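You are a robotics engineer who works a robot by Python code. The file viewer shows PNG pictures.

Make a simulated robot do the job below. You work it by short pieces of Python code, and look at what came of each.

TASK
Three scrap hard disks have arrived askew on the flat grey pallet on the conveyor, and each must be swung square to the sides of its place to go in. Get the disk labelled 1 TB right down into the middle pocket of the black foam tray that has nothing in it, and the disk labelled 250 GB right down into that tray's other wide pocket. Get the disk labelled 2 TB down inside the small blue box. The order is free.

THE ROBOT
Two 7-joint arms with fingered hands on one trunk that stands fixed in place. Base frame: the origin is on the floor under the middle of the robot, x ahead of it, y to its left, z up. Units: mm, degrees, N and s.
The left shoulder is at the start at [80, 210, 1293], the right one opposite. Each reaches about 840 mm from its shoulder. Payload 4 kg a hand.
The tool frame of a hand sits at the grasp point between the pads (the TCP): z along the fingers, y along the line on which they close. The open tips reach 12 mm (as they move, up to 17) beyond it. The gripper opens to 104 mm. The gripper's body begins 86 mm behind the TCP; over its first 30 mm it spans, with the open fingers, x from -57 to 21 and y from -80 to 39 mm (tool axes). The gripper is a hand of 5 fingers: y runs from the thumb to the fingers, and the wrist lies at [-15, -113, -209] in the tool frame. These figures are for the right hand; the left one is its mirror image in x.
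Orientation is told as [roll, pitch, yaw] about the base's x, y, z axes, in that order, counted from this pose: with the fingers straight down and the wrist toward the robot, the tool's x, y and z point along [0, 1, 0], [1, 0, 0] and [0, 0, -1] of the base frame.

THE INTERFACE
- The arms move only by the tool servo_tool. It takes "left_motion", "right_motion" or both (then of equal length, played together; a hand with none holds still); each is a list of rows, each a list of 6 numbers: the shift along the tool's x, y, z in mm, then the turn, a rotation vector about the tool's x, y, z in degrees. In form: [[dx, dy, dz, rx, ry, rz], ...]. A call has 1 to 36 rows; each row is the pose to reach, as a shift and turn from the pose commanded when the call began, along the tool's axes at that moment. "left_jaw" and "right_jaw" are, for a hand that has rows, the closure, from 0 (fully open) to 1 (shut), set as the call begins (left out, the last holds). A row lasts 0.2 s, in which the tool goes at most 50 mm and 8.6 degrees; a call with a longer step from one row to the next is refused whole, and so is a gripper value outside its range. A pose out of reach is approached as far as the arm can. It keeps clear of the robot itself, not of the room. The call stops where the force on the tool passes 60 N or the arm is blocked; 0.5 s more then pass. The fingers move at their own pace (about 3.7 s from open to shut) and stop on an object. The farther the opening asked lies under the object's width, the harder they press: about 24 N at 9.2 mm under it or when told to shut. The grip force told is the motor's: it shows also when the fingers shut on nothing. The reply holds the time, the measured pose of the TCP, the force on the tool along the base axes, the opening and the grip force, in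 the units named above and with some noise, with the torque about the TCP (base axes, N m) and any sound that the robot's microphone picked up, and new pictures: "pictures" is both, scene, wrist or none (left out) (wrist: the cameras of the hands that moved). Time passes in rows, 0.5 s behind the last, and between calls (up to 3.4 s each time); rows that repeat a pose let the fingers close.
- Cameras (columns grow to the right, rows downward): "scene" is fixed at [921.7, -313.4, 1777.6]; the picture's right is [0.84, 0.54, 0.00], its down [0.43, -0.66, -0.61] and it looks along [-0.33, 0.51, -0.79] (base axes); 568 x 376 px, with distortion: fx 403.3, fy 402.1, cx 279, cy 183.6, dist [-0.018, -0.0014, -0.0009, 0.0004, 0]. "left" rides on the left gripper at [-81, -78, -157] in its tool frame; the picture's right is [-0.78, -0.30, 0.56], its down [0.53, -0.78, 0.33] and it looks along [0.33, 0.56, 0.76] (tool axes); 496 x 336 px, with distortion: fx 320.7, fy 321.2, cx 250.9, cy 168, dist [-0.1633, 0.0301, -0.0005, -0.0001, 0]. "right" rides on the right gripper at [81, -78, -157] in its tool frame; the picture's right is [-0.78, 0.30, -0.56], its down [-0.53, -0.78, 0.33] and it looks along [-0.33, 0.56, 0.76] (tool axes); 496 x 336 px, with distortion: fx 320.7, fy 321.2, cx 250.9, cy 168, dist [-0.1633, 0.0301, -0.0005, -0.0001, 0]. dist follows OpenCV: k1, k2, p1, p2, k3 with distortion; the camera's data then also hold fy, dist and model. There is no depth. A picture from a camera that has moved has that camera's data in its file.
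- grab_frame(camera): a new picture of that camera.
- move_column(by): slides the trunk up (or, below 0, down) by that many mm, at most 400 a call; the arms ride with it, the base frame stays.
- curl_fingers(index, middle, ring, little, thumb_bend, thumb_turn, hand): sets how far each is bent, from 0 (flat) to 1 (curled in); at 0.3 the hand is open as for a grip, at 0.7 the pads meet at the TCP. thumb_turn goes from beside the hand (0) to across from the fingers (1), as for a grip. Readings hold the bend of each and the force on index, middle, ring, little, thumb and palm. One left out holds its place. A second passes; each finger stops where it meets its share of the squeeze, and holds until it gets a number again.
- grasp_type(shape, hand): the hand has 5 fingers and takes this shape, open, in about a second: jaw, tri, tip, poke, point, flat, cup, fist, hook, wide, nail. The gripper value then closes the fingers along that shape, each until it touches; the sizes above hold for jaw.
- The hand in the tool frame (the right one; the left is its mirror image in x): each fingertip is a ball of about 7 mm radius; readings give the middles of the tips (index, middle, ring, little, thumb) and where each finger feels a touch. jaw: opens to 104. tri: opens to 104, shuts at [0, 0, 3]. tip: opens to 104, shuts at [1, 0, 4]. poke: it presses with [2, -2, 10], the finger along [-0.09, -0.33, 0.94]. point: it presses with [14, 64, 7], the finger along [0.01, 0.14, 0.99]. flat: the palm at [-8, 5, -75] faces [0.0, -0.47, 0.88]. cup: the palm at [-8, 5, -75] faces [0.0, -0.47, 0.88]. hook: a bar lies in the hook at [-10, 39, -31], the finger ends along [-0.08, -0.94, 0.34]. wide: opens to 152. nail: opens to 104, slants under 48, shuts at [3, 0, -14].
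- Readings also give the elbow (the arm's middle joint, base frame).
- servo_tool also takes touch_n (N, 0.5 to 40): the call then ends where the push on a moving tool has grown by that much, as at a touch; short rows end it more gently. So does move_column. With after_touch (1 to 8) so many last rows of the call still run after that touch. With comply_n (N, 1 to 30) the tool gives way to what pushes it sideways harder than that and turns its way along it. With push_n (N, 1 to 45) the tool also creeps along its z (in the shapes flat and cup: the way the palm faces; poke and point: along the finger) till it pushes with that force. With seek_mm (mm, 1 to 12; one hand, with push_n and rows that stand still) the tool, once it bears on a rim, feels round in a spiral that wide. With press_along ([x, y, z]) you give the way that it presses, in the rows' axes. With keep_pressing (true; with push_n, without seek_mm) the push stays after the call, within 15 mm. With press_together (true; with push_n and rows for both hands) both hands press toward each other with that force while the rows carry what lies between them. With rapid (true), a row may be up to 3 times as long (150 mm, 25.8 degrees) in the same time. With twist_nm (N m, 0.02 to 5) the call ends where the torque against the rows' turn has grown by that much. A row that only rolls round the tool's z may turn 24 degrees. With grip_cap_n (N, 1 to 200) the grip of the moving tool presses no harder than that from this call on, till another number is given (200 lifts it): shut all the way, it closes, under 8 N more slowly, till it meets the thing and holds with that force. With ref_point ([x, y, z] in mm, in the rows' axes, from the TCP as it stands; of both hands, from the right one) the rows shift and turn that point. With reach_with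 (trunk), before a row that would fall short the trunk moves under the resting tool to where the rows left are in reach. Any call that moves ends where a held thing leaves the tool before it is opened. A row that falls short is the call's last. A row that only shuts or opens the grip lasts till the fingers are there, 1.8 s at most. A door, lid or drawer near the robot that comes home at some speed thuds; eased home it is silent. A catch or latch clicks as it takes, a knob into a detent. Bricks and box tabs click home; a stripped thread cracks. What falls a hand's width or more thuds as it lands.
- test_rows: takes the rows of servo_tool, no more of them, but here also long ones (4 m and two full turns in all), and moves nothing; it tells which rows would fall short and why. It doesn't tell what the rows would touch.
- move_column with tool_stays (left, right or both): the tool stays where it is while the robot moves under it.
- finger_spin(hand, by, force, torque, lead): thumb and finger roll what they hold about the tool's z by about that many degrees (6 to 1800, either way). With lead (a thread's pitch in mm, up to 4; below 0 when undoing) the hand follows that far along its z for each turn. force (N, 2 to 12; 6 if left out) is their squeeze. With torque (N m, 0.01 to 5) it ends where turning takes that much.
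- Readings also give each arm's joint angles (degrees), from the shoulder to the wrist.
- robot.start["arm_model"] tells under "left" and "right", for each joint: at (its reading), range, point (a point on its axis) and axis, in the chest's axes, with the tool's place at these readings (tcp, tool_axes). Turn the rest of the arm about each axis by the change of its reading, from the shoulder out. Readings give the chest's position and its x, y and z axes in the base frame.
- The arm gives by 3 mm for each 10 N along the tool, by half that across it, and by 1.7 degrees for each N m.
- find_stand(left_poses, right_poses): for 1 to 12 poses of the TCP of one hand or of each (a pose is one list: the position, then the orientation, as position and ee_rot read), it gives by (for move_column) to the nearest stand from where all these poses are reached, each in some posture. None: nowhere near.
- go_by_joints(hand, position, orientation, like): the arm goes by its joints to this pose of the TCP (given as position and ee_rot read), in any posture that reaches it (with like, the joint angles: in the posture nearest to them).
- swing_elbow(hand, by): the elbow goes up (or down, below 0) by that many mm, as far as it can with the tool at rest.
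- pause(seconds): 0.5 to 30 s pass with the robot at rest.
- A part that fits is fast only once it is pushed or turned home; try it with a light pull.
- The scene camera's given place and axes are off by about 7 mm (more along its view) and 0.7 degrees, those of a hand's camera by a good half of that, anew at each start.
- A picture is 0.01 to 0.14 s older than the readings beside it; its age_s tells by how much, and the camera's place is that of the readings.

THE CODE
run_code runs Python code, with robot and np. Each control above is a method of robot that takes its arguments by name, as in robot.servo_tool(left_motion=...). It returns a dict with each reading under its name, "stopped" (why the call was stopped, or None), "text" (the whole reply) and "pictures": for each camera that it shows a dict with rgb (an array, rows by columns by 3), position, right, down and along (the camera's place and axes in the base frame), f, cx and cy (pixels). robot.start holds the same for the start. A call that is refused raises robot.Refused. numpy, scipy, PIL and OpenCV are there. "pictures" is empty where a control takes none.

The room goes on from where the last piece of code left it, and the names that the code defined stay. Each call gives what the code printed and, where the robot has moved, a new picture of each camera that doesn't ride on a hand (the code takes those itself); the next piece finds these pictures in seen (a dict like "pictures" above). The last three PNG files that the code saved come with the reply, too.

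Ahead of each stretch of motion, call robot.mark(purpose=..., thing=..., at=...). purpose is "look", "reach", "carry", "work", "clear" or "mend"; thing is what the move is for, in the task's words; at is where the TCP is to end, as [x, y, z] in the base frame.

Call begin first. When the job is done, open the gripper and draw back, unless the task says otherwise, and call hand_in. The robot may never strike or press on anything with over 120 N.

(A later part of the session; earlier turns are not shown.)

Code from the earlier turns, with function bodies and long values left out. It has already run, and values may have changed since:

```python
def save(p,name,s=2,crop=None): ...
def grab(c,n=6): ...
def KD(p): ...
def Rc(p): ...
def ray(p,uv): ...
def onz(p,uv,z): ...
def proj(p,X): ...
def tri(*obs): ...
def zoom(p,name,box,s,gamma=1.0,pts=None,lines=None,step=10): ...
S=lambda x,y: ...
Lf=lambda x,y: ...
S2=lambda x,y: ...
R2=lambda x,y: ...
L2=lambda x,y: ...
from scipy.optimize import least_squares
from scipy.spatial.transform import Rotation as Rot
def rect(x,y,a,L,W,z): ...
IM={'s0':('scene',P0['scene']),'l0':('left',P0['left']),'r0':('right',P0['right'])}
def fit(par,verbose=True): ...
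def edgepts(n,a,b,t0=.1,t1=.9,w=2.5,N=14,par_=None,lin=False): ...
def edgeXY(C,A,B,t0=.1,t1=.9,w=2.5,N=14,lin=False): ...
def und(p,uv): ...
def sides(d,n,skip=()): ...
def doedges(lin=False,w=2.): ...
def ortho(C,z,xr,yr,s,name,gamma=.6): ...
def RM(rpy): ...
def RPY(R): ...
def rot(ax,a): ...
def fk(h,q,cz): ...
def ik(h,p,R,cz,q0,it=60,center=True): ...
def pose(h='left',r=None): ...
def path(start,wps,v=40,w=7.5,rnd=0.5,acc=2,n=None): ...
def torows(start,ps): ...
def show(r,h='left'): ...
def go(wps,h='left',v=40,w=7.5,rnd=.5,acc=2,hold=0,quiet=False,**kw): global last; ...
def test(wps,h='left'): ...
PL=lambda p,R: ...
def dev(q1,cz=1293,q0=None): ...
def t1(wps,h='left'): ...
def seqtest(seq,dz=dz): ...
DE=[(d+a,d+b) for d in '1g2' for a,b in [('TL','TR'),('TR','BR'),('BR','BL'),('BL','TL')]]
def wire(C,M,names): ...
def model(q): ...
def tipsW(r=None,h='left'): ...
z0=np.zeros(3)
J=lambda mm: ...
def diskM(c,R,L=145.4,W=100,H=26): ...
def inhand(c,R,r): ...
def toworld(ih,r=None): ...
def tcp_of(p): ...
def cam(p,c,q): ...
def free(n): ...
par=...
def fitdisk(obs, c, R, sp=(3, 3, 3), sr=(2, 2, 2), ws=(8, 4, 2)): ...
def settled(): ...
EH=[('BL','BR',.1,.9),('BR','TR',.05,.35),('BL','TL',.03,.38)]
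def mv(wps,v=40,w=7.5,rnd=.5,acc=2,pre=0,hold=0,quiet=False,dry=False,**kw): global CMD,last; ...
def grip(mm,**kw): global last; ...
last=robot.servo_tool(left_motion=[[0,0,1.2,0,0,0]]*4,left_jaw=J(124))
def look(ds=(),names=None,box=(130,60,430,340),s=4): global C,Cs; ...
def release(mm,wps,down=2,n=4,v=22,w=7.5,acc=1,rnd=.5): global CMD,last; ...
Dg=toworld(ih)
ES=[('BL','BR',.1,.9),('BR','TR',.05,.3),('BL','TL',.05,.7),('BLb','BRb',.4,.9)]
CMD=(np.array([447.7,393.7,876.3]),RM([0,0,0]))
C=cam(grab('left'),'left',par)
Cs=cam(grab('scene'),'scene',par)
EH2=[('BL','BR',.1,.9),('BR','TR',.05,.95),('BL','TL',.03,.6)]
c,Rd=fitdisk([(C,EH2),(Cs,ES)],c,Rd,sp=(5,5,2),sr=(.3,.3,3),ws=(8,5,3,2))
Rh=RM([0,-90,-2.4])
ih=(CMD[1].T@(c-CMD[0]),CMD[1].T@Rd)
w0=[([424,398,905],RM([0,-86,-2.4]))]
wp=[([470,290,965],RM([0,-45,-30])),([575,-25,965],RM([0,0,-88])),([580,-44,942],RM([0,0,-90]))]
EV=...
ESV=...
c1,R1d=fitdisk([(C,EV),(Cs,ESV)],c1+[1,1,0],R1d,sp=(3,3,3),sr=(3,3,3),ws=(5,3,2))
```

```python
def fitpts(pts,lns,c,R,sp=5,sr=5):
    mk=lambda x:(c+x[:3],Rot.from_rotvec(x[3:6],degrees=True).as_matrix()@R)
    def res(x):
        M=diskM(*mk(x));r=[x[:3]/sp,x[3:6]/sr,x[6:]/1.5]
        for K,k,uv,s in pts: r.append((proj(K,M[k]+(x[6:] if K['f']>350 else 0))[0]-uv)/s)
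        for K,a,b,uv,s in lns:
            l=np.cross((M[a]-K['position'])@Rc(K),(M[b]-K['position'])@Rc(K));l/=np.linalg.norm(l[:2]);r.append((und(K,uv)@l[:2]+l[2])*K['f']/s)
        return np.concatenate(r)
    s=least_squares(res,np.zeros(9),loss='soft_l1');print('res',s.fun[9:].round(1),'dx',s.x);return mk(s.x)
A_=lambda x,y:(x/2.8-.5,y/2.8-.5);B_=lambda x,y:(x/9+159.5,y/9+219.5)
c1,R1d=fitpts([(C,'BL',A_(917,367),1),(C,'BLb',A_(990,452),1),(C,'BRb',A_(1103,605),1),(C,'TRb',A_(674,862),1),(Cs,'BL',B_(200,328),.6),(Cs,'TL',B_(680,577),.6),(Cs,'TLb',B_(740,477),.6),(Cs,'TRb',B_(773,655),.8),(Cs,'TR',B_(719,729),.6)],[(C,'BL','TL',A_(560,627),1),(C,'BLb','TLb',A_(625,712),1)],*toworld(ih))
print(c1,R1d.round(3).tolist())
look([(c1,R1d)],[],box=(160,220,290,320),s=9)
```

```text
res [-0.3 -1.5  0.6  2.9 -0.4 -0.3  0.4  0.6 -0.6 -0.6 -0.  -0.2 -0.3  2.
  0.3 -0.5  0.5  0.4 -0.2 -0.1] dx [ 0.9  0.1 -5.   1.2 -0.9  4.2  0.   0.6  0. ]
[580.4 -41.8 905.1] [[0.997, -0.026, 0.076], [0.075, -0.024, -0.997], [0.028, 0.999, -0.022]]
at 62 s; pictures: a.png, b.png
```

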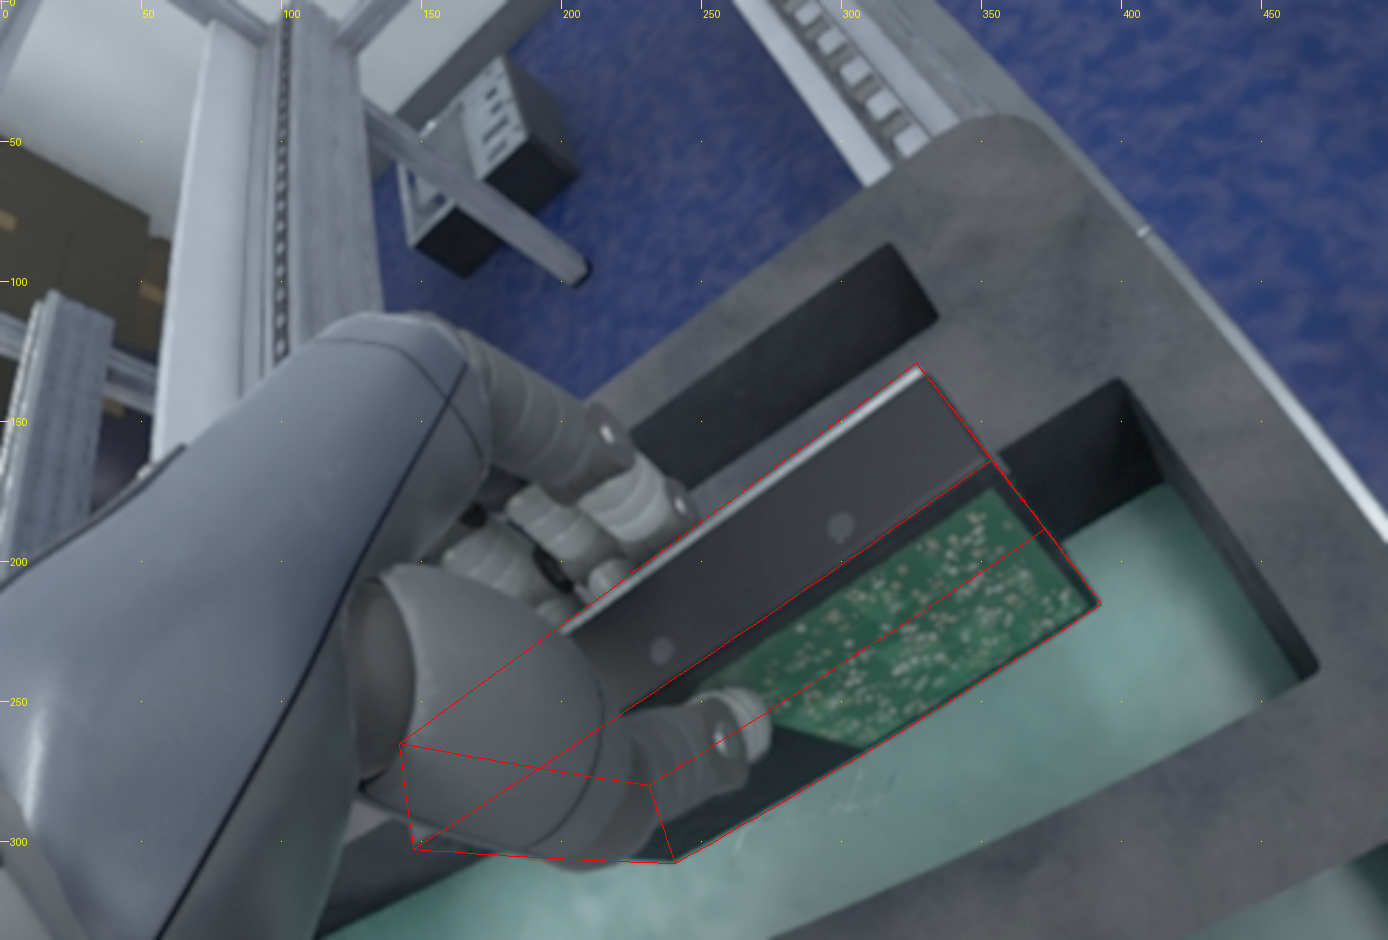

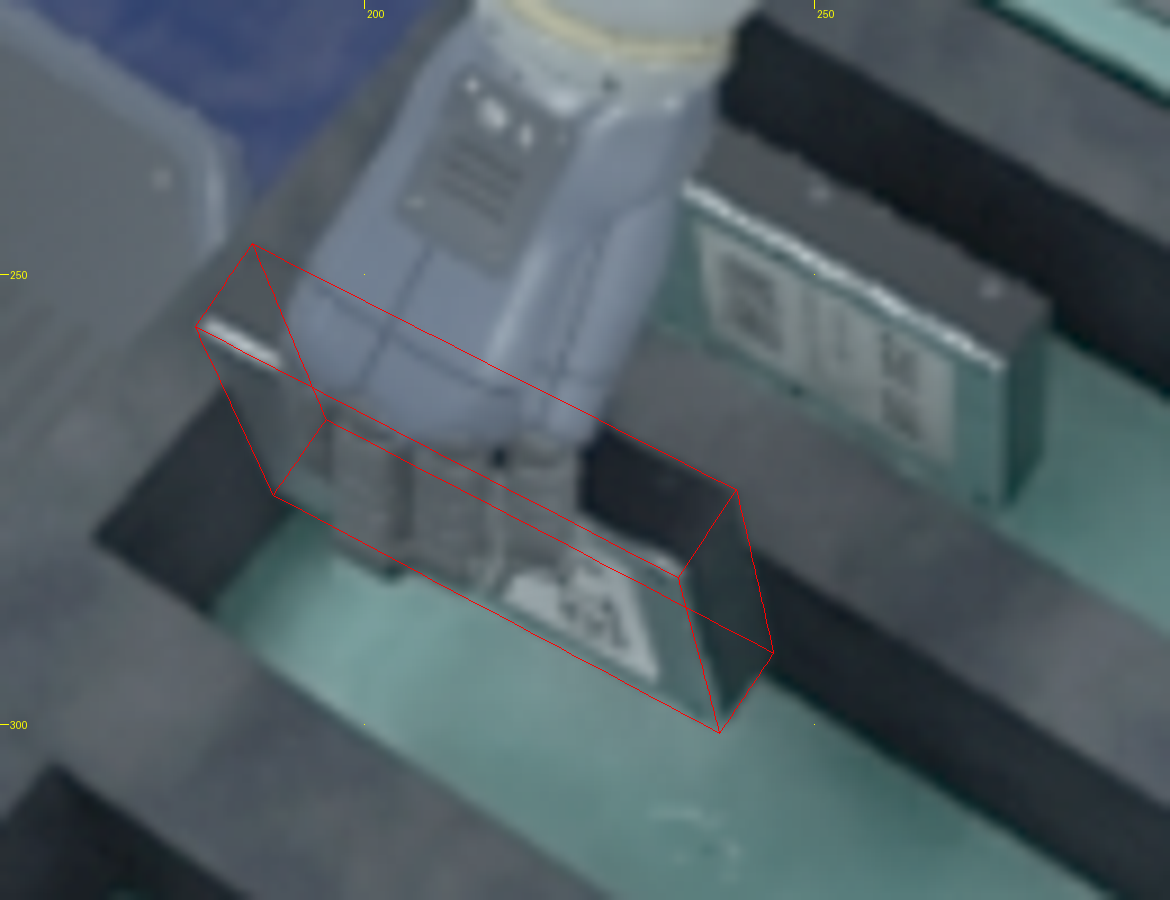

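```python
ps,Rs=settled();ih=(Rs.T@(c1-ps),Rs.T@R1d)
def handfor(c,Rd): R=Rd@ih[1].T;return np.array(c)-R@ih[0],R
Rup=np.array([[1,0,0],[0,0,-1],[0,1,0.]])
pT,RT=handfor([580,-43,793],Rup);print(pT,RPY(RT))
mv([(pT+[0,0,70],RT),(pT+[0,0,10],RT)],v=22,acc=2,quiet=True);print(last['left_wrist_force'],last['stopped'])
if not last['stopped']: mv([(pT-[0,0,10],RT)],v=3,acc=0,touch_n=6)
look([toworld(ih)],box=(110,100,410,376))
```

```text
[579.  -42.2 827.9] [ -1.1  -1.4 -93.9]
[0.2, 0.0, -5.0] None
7 rows; est [580.8 -42.6 825.6]
t 65.6 stopped: stopped in row 7 (left hand): the force on the tool changed by as much as was asked; the commanded pose now lies on the row's line, as far along as the tool got
  position [581.1, -43.4, 825.7]
  ee_rot [-1.1, -1.2, -93.7]
  wrist_force [-0.5, 0.5, -2.7]
  wrist_torque [0.02, -0.04, 0.03]
  opening 17.2
  grip_force 24.0
  bend [0.62, 0.63, 0.63, 0.65, 0.62, 1.0]
  finger forces [15.1, 5.6, 2.6, 1.2, 24.3, 0.1]
  fingertips [[-4.8, 17.2, 4.1], [10.7, 17.0, 2.6], [27.9, 17.1, -0.1], [42.4, 15.1, -11.8], [-0.3, -17.1, 2.8]]
  touch [[-5.2, 12.8, 3.5], [10.3, 12.0, 3.4], [27.6, 13.0, 0.0], [43.0, 10.3, -12.0], [-0.3, -12.5, 3.4]]
  joint angles [-1.7, 62.3, -48.4, 33.2, 78.5, -74.2, -74.0]
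  elbow [338.8, 217.1, 1039.6]
  joints allow a turn about the tool's z of [10.0, -170.0]
  chest [3.2, -0.7, 1189.9] []
  >> stopped in row 7 (left hand): the force on the tool changed by as much as was asked; the commanded pose now lies on the row's line, as far along as the tool got
at 66 s; pictures: scene, a.png, b.png
```

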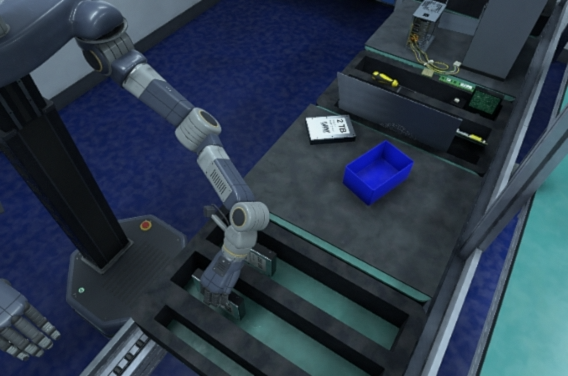

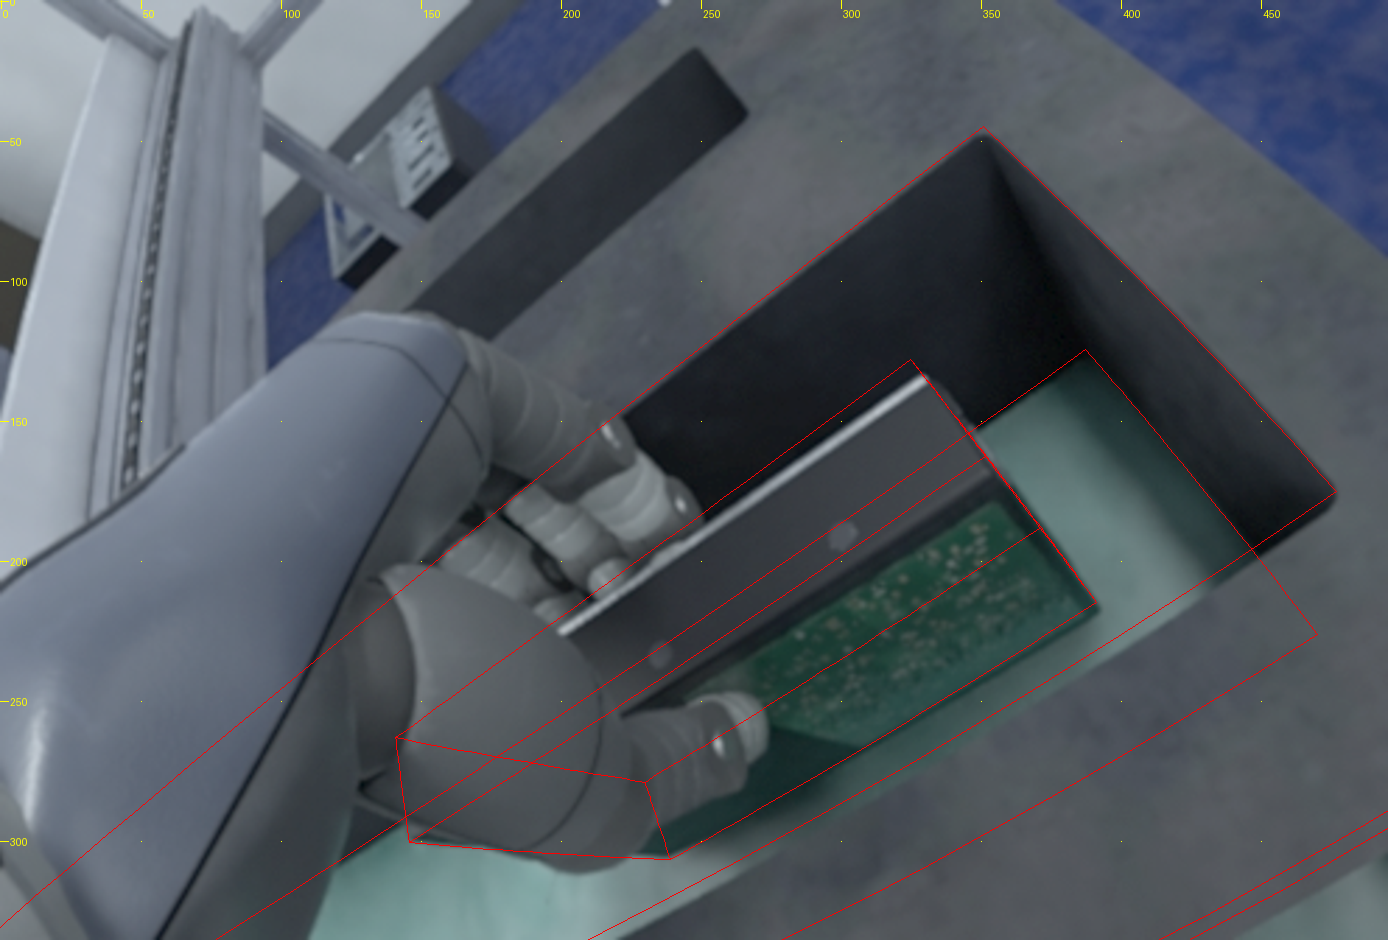

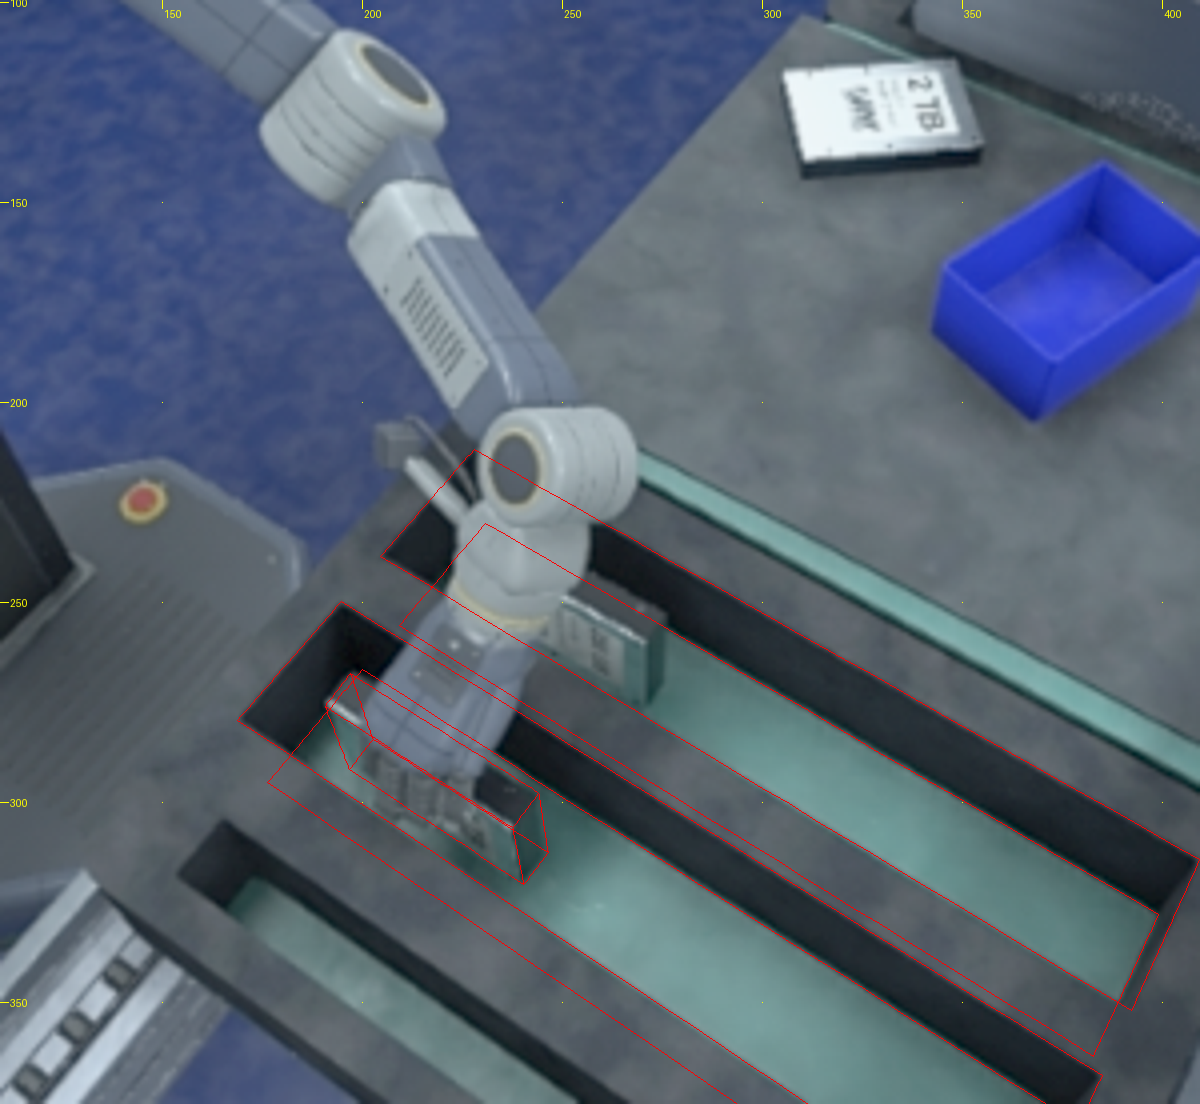

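```python
D1=toworld(ih)
Cl0=cam(IM['l0'][1],'left',par);Cl5=cam(IM['l5'][1],'left',par)
pf,e=tri((Cs,(462,119)),(Cl0,(118,67)));pn=onz(Cs,(336.5,71),pf[2]);print(pf,e,pn)
for u in [A_(5,12),A_(100,115),A_(192,213)]:
    o,d=ray(Cl5,u);print('far edge',o+d*(pf[0]-o[0])/d[0])
pb=onz(Cs,(338.5,107.5),840);print(pb)
PAN=np.array([pb+(pn-pb)*a+np.array([380*b,0,0]) for a in np.linspace(0,1,30) for b in np.linspace(0,1,50)])
HS=[((0,-68,-2),9),((0,-58,-28),12),((0,-42,-60),17),((0,-30,-85),22)]+[((x,y,z),10) for x in (-6,11,28,46) for y,z in ((68,-3),(60,-35),(35,-65))]+[((x,y,z),17) for x in (-5,18,41) for y,z in ((22,-80),(-5,-95),(-30,-110))]+[((15,-45,-120),38),((15,-70,-153),42),((15,-113,-209),58),((-81,-78,-157),28),((-50,-75,-160),10)]
HP=np.array([h[0] for h in HS],float);HR=np.array([h[1] for h in HS])
def clr(p,R,obst=None):
    obst=PAN if obst is None else obst
    d=np.linalg.norm((p+HP@R.T)[:,None]-obst[None],axis=2).min(1)-HR;return round(d.min()),HS[d.argmin()][0]
c2=np.array([559.2,579.7,862]);u2=rot('z',40)[:,0]
for lean in (0,10,15,20,25):
    print(lean,[(off,clr(c2-u2*off+[0,0,2],RM([lean,0,-50]))[0],clr(c2-u2*off+[0,0,35],RM([lean,0,-50]))[0]) for off in (5,15,25,35,45)])
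```

```text
[ 911.5  636.2 1040.4] [np.float64(1.9), np.float64(1.9)] [ 529.   638.  1040.4]
far edge [911.5 654.5 999.4]
far edge [911.5 680.  926.4]
far edge [911.5 708.8 844.4]
[525.6 712.7 840. ]
0 [(5, -33, -30), (15, -23, -24), (25, -13, -15), (35, -3, -6), (45, 6, 4)]
10 [(5, -6, -9), (15, 3, 1), (25, 13, 10), (35, 23, 20), (45, 33, 30)]
15 [(5, 7, 4), (15, 17, 13), (25, 26, 23), (35, 36, 33), (45, 46, 43)]
20 [(5, 20, 16), (15, 30, 26), (25, 40, 35), (35, 50, 45), (45, 59, 54)]
25 [(5, 34, 27), (15, 43, 36), (25, 53, 46), (35, 63, 55), (45, 73, 64)]
at 66 s; pictures: none, as the robot has not moved
```

```python
R2g=RM([15,0,-50]);g2=c2-u2*20+[0,0,3];Y=500
app=[([545,200,940],RM([3,0,-80])),([515,500,925],RM([15,0,-53])),(g2+[-3,-3,40],R2g),(g2+[0,0,28],R2g)]
sl=[(g2+[-25,-22,0],RM([15,0,-42])),([446,Y-20,865],RM([15,0,0]))]
Rh=RM([0,-90,31])
re=[([443,Y-18,905],RM([12,-15,5])),([411,Y-12,915],RM([0,-45,20])),([388,Y-16,882],RM([0,-75,28])),([395,Y-14,861.5],Rh),([419.5,Y-1.5,861.5],Rh)]
cr=[([424,Y-3,905],RM([0,-84,31])),([520,480,990],RM([15,-40,0])),([720,478,1035],RM([31,0,-19])),([759,479,1025],RM([31,0,-19])),([759,479,925],RM([31,0,-19]))]
up=(CMD[0]+[0,0,52],CMD[1])
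seqtest([up]+app+[(g2,R2g)]+sl+re+cr,z0)
print([clr(p,R)[0] for p,R in path(up,app+[(g2,R2g)]+sl+re+cr)])
```

```text
every row is in reach
[496, 471, 435, 399, 365, 331, 298, 265, 232, 202, 174, 149, 129, 110, 83, 50, 24, 32, 63, 87, 106, 123, 136, 147, 146, 137, 129, 126, 126, 128, 133, 143, 156, 170, 184, 194, 200, 184, 163, 143, 125, 110, 101, 100, 103, 107, 113, 119, 125, 130, 131, 130, 133, 144, 153, 153]
at 66 s; pictures: scene
```

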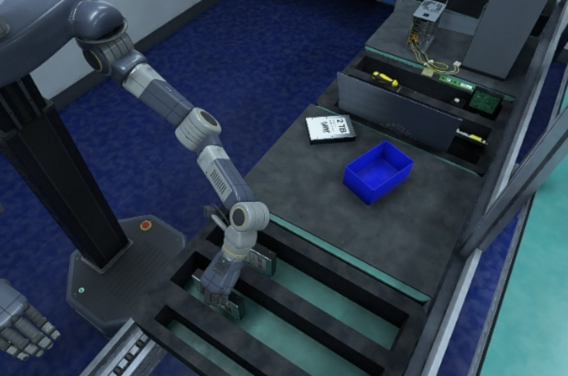

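```python
robot.mark(purpose='clear',thing='disk labelled 1 TB',at=[float(x) for x in up[0]])
release(46,[up],down=1.5)
robot.mark(purpose='reach',thing='disk labelled 2 TB',at=[float(x) for x in g2])
mv([([570,20,910],RM([0,0,-90]))]+app[1:],v=42,acc=3,rnd=.7,jaw=J(122))
look([Dg,D1],DE[8:],box=(150,20,420,340),s=3.5)
```

```text
released [581.  -43.5 876.6] None 45.3 [-0.1, -0.3, 0.0] []
19 rows; est [543.4 567.1 892.5]
t 72.0 stopped: None
  position [542.4, 567.9, 891.9]
  ee_rot [14.9, -0.3, -50.4]
  wrist_force [-0.1, 0.4, -0.2]
  wrist_torque [-0.02, 0.0, -0.01]
  opening 122.1
  grip_force 0.1
  bend [0.26, 0.25, 0.24, 0.2, 0.0, 0.98]
  finger forces [0.0, 0.0, 0.0, 0.1, 0.0, 0.0]
  fingertips [[-6.5, 66.4, -2.1], [11.2, 67.7, -0.9], [27.1, 68.5, -4.5], [42.9, 65.5, -24.3], [0.4, -68.8, -4.1]]
  joint angles [59.9, 65.9, -35.6, 34.9, 70.1, -82.8, -96.5]
  elbow [203.2, 451.7, 1054.8]
  joints allow a turn about the tool's z of [20.0, -210.0]
  chest [3.0, 0.8, 1189.5] []
at 72 s; pictures: scene, a.png, b.png
```

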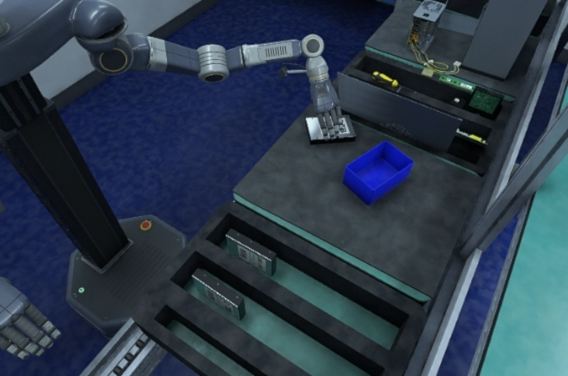

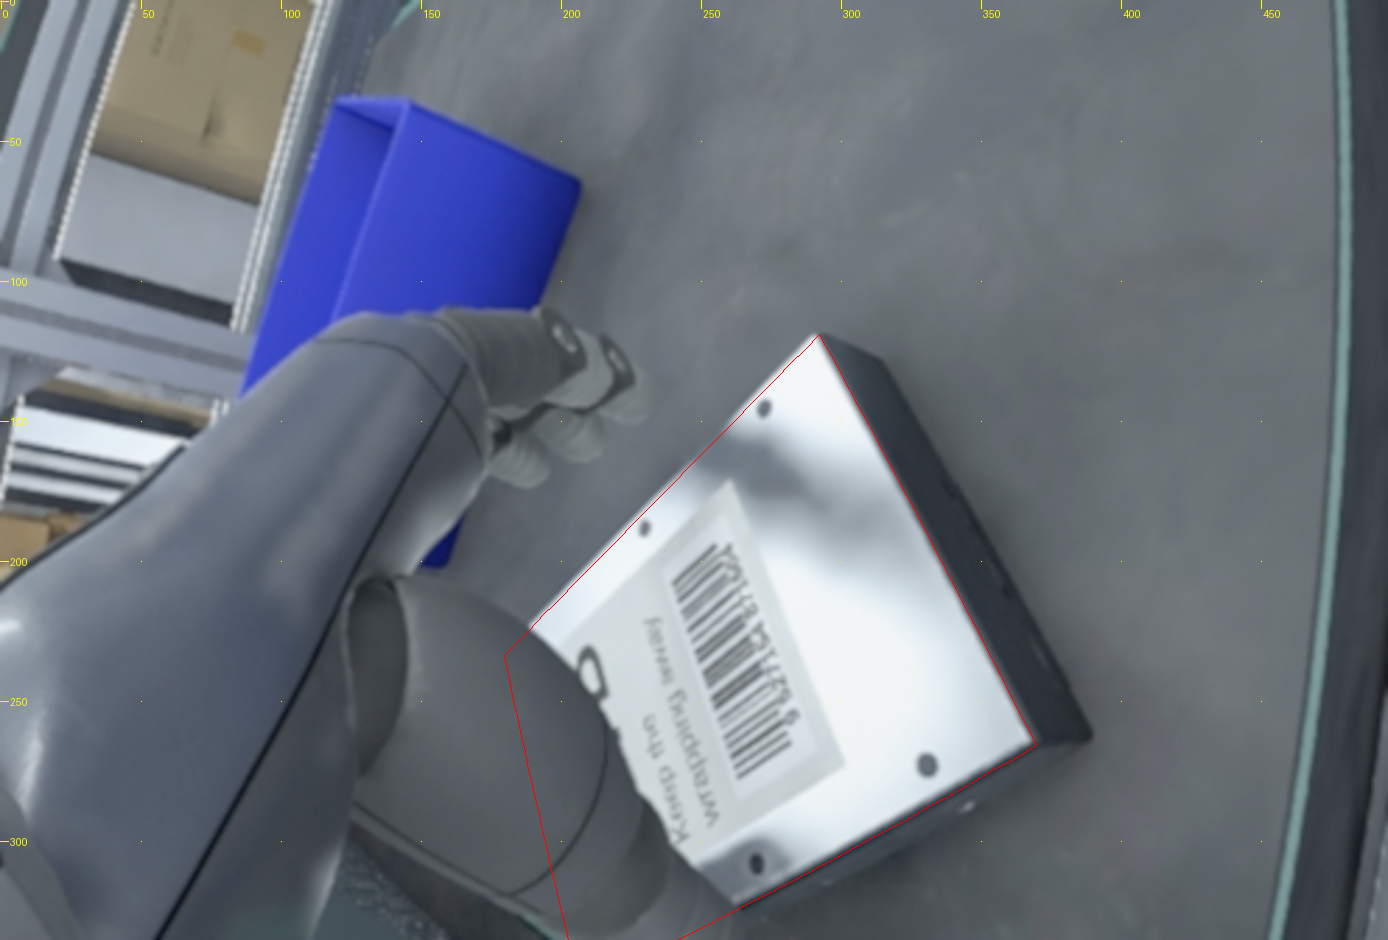

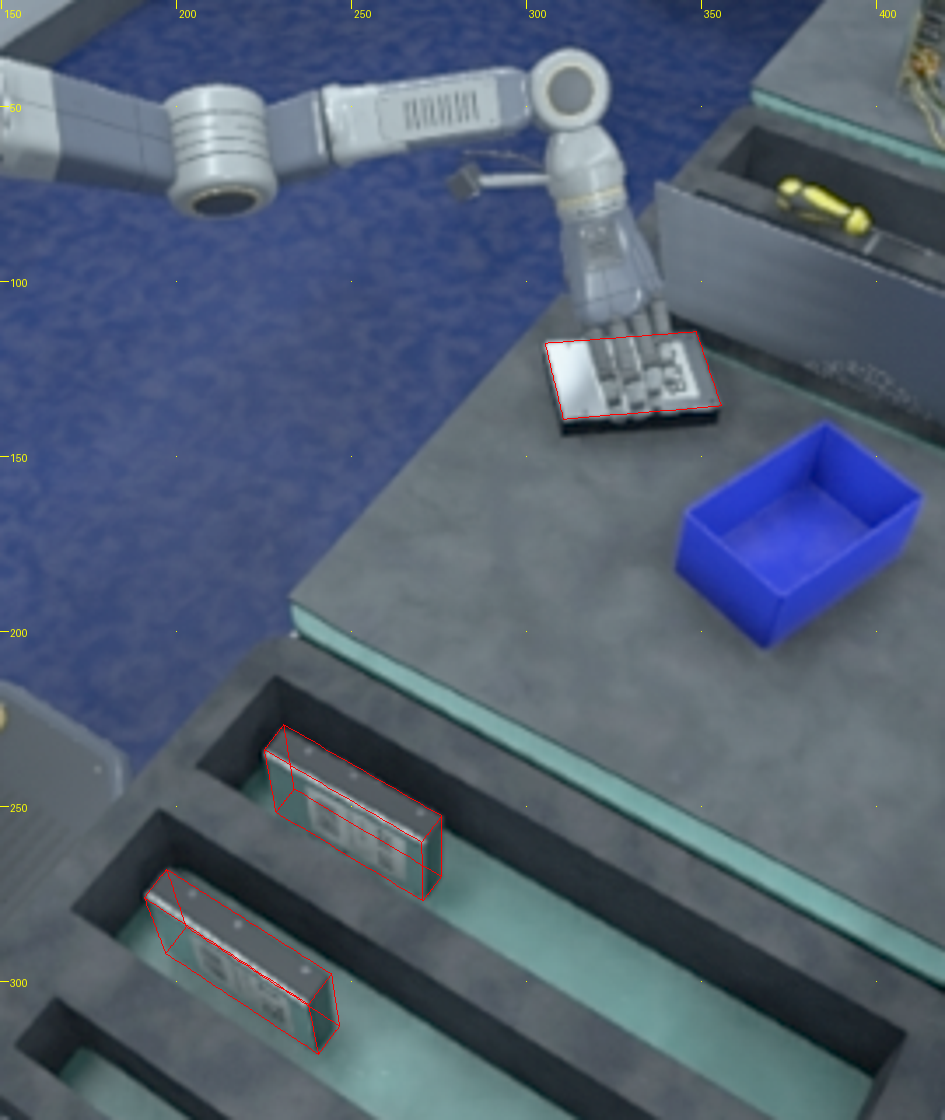

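```python
mv([(g2,R2g)],v=14,acc=1,quiet=True);print(last['stopped'],last['left_wrist_force'],last['left_finger forces'])
grip(88)
```

```text
None [-0.6, -0.6, 0.3] [0.0, 0.1, 0.0, 0.0, 0.0, 0.0]
t 74.9 stopped: None
  position [544.1, 567.0, 864.6]
  ee_rot [14.6, 0.4, -50.0]
  wrist_force [-0.4, 0.3, 3.1]
  mean force [-0.25, -0.31, 1.38]
  wrist_torque [-0.06, -0.01, -0.04]
  opening 102.9
  grip_force 23.8
  bend [0.29, 0.33, 0.33, 0.37, 0.33, 0.97]
  finger forces [20.9, 5.6, 3.7, 0.1, 30.3, 0.0]
  fingertips [[-5.7, 59.5, 2.6], [11.1, 56.2, 3.9], [27.2, 55.1, 1.3], [43.0, 51.2, -16.5], [1.5, -58.8, 2.1]]
  touch [[-7.0, 51.1, -11.7], [11.2, 50.8, 4.1], [27.0, 50.6, 1.3], None, [-1.3, -52.0, -10.0]]
  joint angles [58.9, 64.4, -35.6, 32.7, 69.2, -80.1, -98.3]
  elbow [208.4, 439.0, 1045.9]
  joints allow a turn about the tool's z of [20.0, -210.0]
  chest [2.4, 0.4, 1191.0] []
at 75 s; pictures: scene
```

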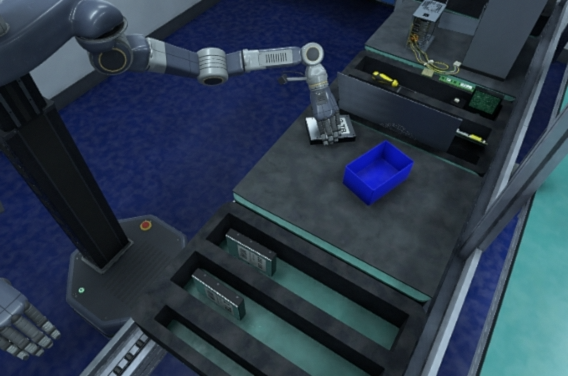

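```python
robot.mark(purpose='carry',thing='disk labelled 2 TB',at=[446.5,Y-20,867])
mv([(g2+[-12,-10,2.5],RM([15,0,-47])),([446.5,Y-20,867.5],RM([15,0,0]))],v=15,w=7,rnd=.4)
C=cam(grab('left'),'left',par);Cs=cam(grab('scene'),'scene',par)
c,Rd=fitdisk([(C,EH),(Cs,ES)],np.array([447,Y,862.5]),rot('z',89.5),sp=(5,5,3),sr=(2,2,3),ws=(8,5,3,2));print(c,Rot.from_matrix(Rd).as_euler('xyz',degrees=True),settled()[0])
look([(c,Rd)],[('Pa','Pb')],box=(200,40,430,220),s=5)
```

```text
11 rows; est [447.  480.2 867.3]
t 77.6 stopped: None
  position [446.8, 480.4, 866.8]
  ee_rot [14.8, -0.1, 0.2]
  wrist_force [1.0, -0.1, -4.8]
  wrist_torque [-0.02, 0.0, 0.01]
  opening 102.5
  grip_force 24.3
  bend [0.29, 0.33, 0.33, 0.37, 0.3, 0.97]
  finger forces [20.4, 4.8, 2.5, 0.0, 27.7, 0.0]
  fingertips [[-5.7, 59.5, 2.6], [11.1, 54.8, 3.1], [27.2, 55.1, 1.3], [43.0, 51.2, -16.5], [-0.9, -59.1, 1.5]]
  touch [[-7.3, 50.7, -12.4], [10.7, 50.5, 3.6], [26.4, 50.3, 0.9], None, [-2.3, -50.8, -8.9]]
  joint angles [77.8, 28.6, -46.1, 98.8, 26.5, -78.1, -28.7]
  elbow [94.7, 343.2, 920.4]
  joints allow a turn about the tool's z of [170.0, -220.0]
  chest [2.8, -0.1, 1189.3] []
fit rms 0.63 n 88 dx [-0.3  0.9  2.   1.7  0.7  2.3]
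[446.7 500.9 864.5] [ 0.7 -1.7 91.8] [449.3 480.6 867. ]
at 78 s; pictures: scene, a.png, b.png
```

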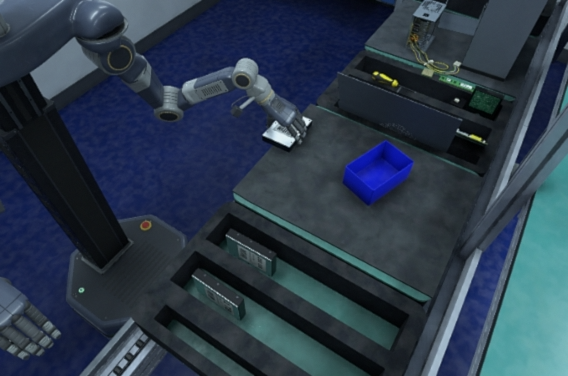

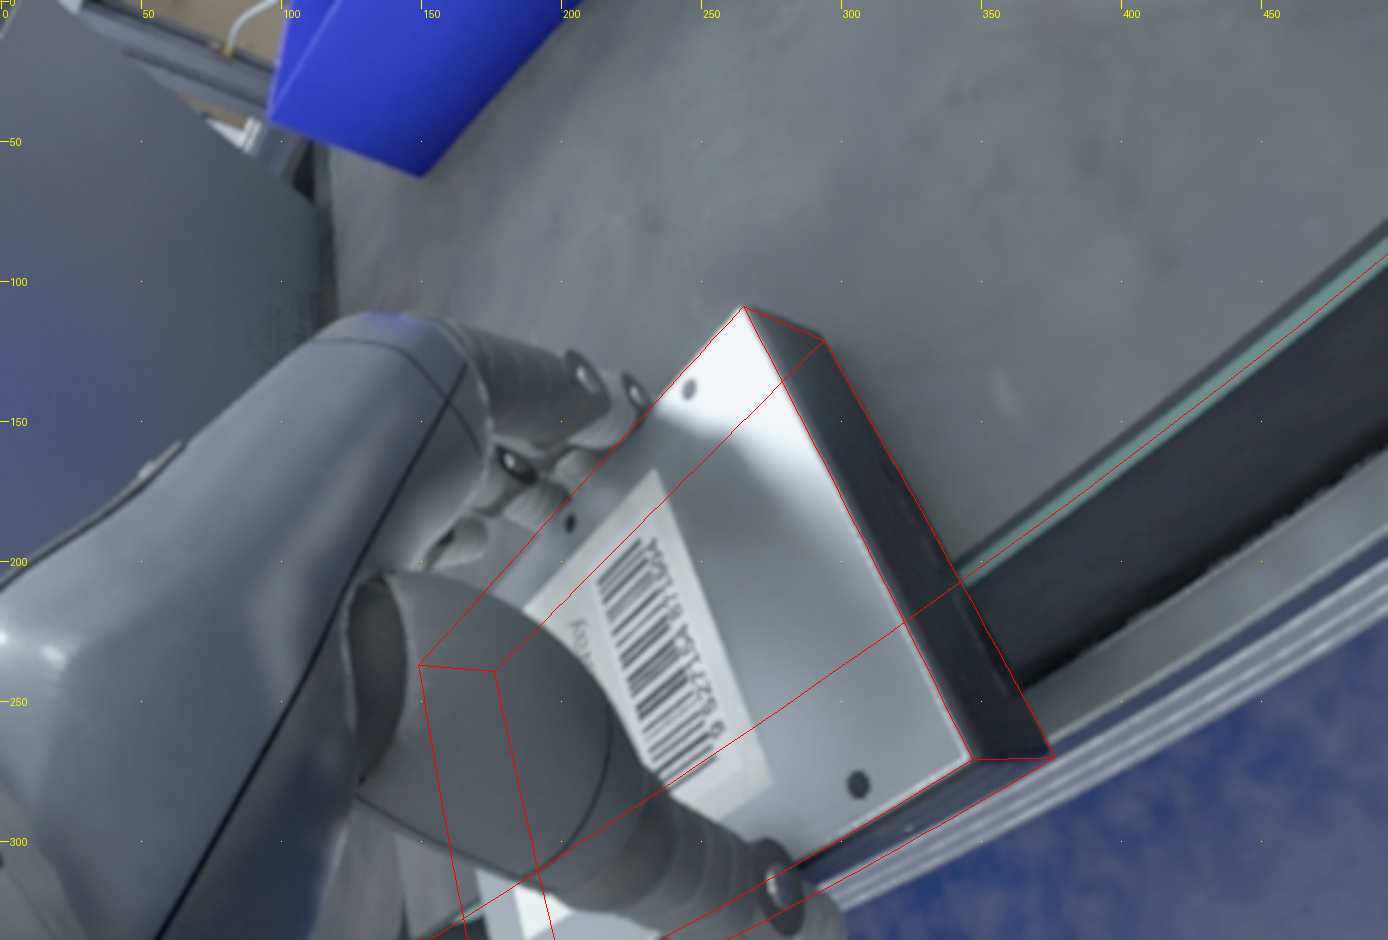

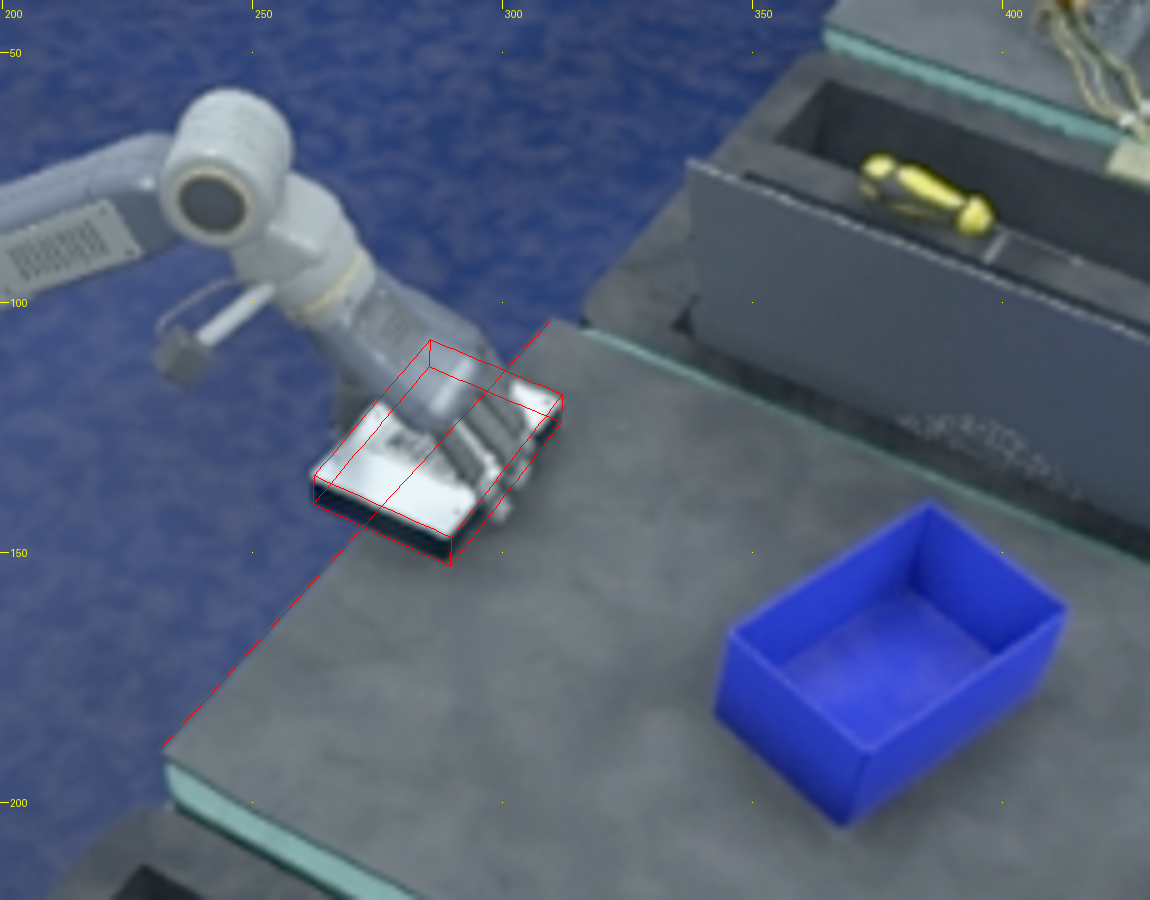

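```python
mv([(CMD[0]+[1,0,-3],CMD[1])],v=4,acc=0,quiet=True);print(last['left_wrist_force'])
robot.mark(purpose='reach',thing='disk labelled 2 TB',at=[419.5,Y-1.5,861.5])
release(124,re[:2],down=0,n=3,v=20,w=8)
C=cam(grab('left'),'left',par);Cs=cam(grab('scene'),'scene',par)
ES2=ES+[('TL','TR',.1,.6),('BR','TR',.3,.95)]
c,Rd=fitdisk([(C,EH2),(Cs,ES2)],np.array([448,501,862.3]),rot('z',91),sp=(5,5,2),sr=(.3,.3,3),ws=(8,5,3,2));print(c,Rot.from_matrix(Rd).as_euler('xyz',degrees=True))
BE=[(n+a,n+b) for n in ('bx_','bb_') for a,b in [('nl','nr'),('nr','fr'),('fr','fl'),('fl','nl')]]
look([(c,Rd)],[('Pa','Pb')]+BE,box=(200,40,430,220),s=5)
for p,R in mv(re[2:],v=14,w=8,acc=1,dry=True): print(p,p+R@[0,-69,-4],p+R@[0,-37,4])
```

```text
[-2.2, 0.3, 1.6]
released [410.5 488.2 914.2] None 125.7 [0.1, 0.4, -0.8] []
fit rms 0.29 n 114 dx [-0.5 -0.5 -0.9 -0.1  0.2 -0. ]
[447.5 500.5 861.4] [ 0.2  0.1 91. ]
9 every row is in reach
[407.7 487.7 910.2] [362.2 470.6 861.1] [387.6 480.2 879.8]
[402.1 486.6 902.2] [363.4 470.9 847.1] [386.  480.2 869.2]
[396.5 485.6 894.1] [365.2 471.7 834.1] [384.7 480.5 859.2]
[391.3 484.6 886. ] [367.9 473.1 822. ] [383.9 481.1 849.7]
[390.2 484.6 876.8] [374.9 476.3 809.9] [387.2 483.1 839.7]
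[393.7 485.8 867. ] [386.1 481.4 798.4] [394.9 486.5 829.8]
[401.7 489.4 861.9] [397.9 487.2 793. ] [404.9 491.4 824.9]
[413.4 495.4 861.5] [410.  493.3 792.5] [416.9 497.5 824.5]
[419.5 498.5 861.5] [416.1 496.4 792.5] [422.9 500.6 824.5]
at 83 s; pictures: scene, a.png, b.png
```

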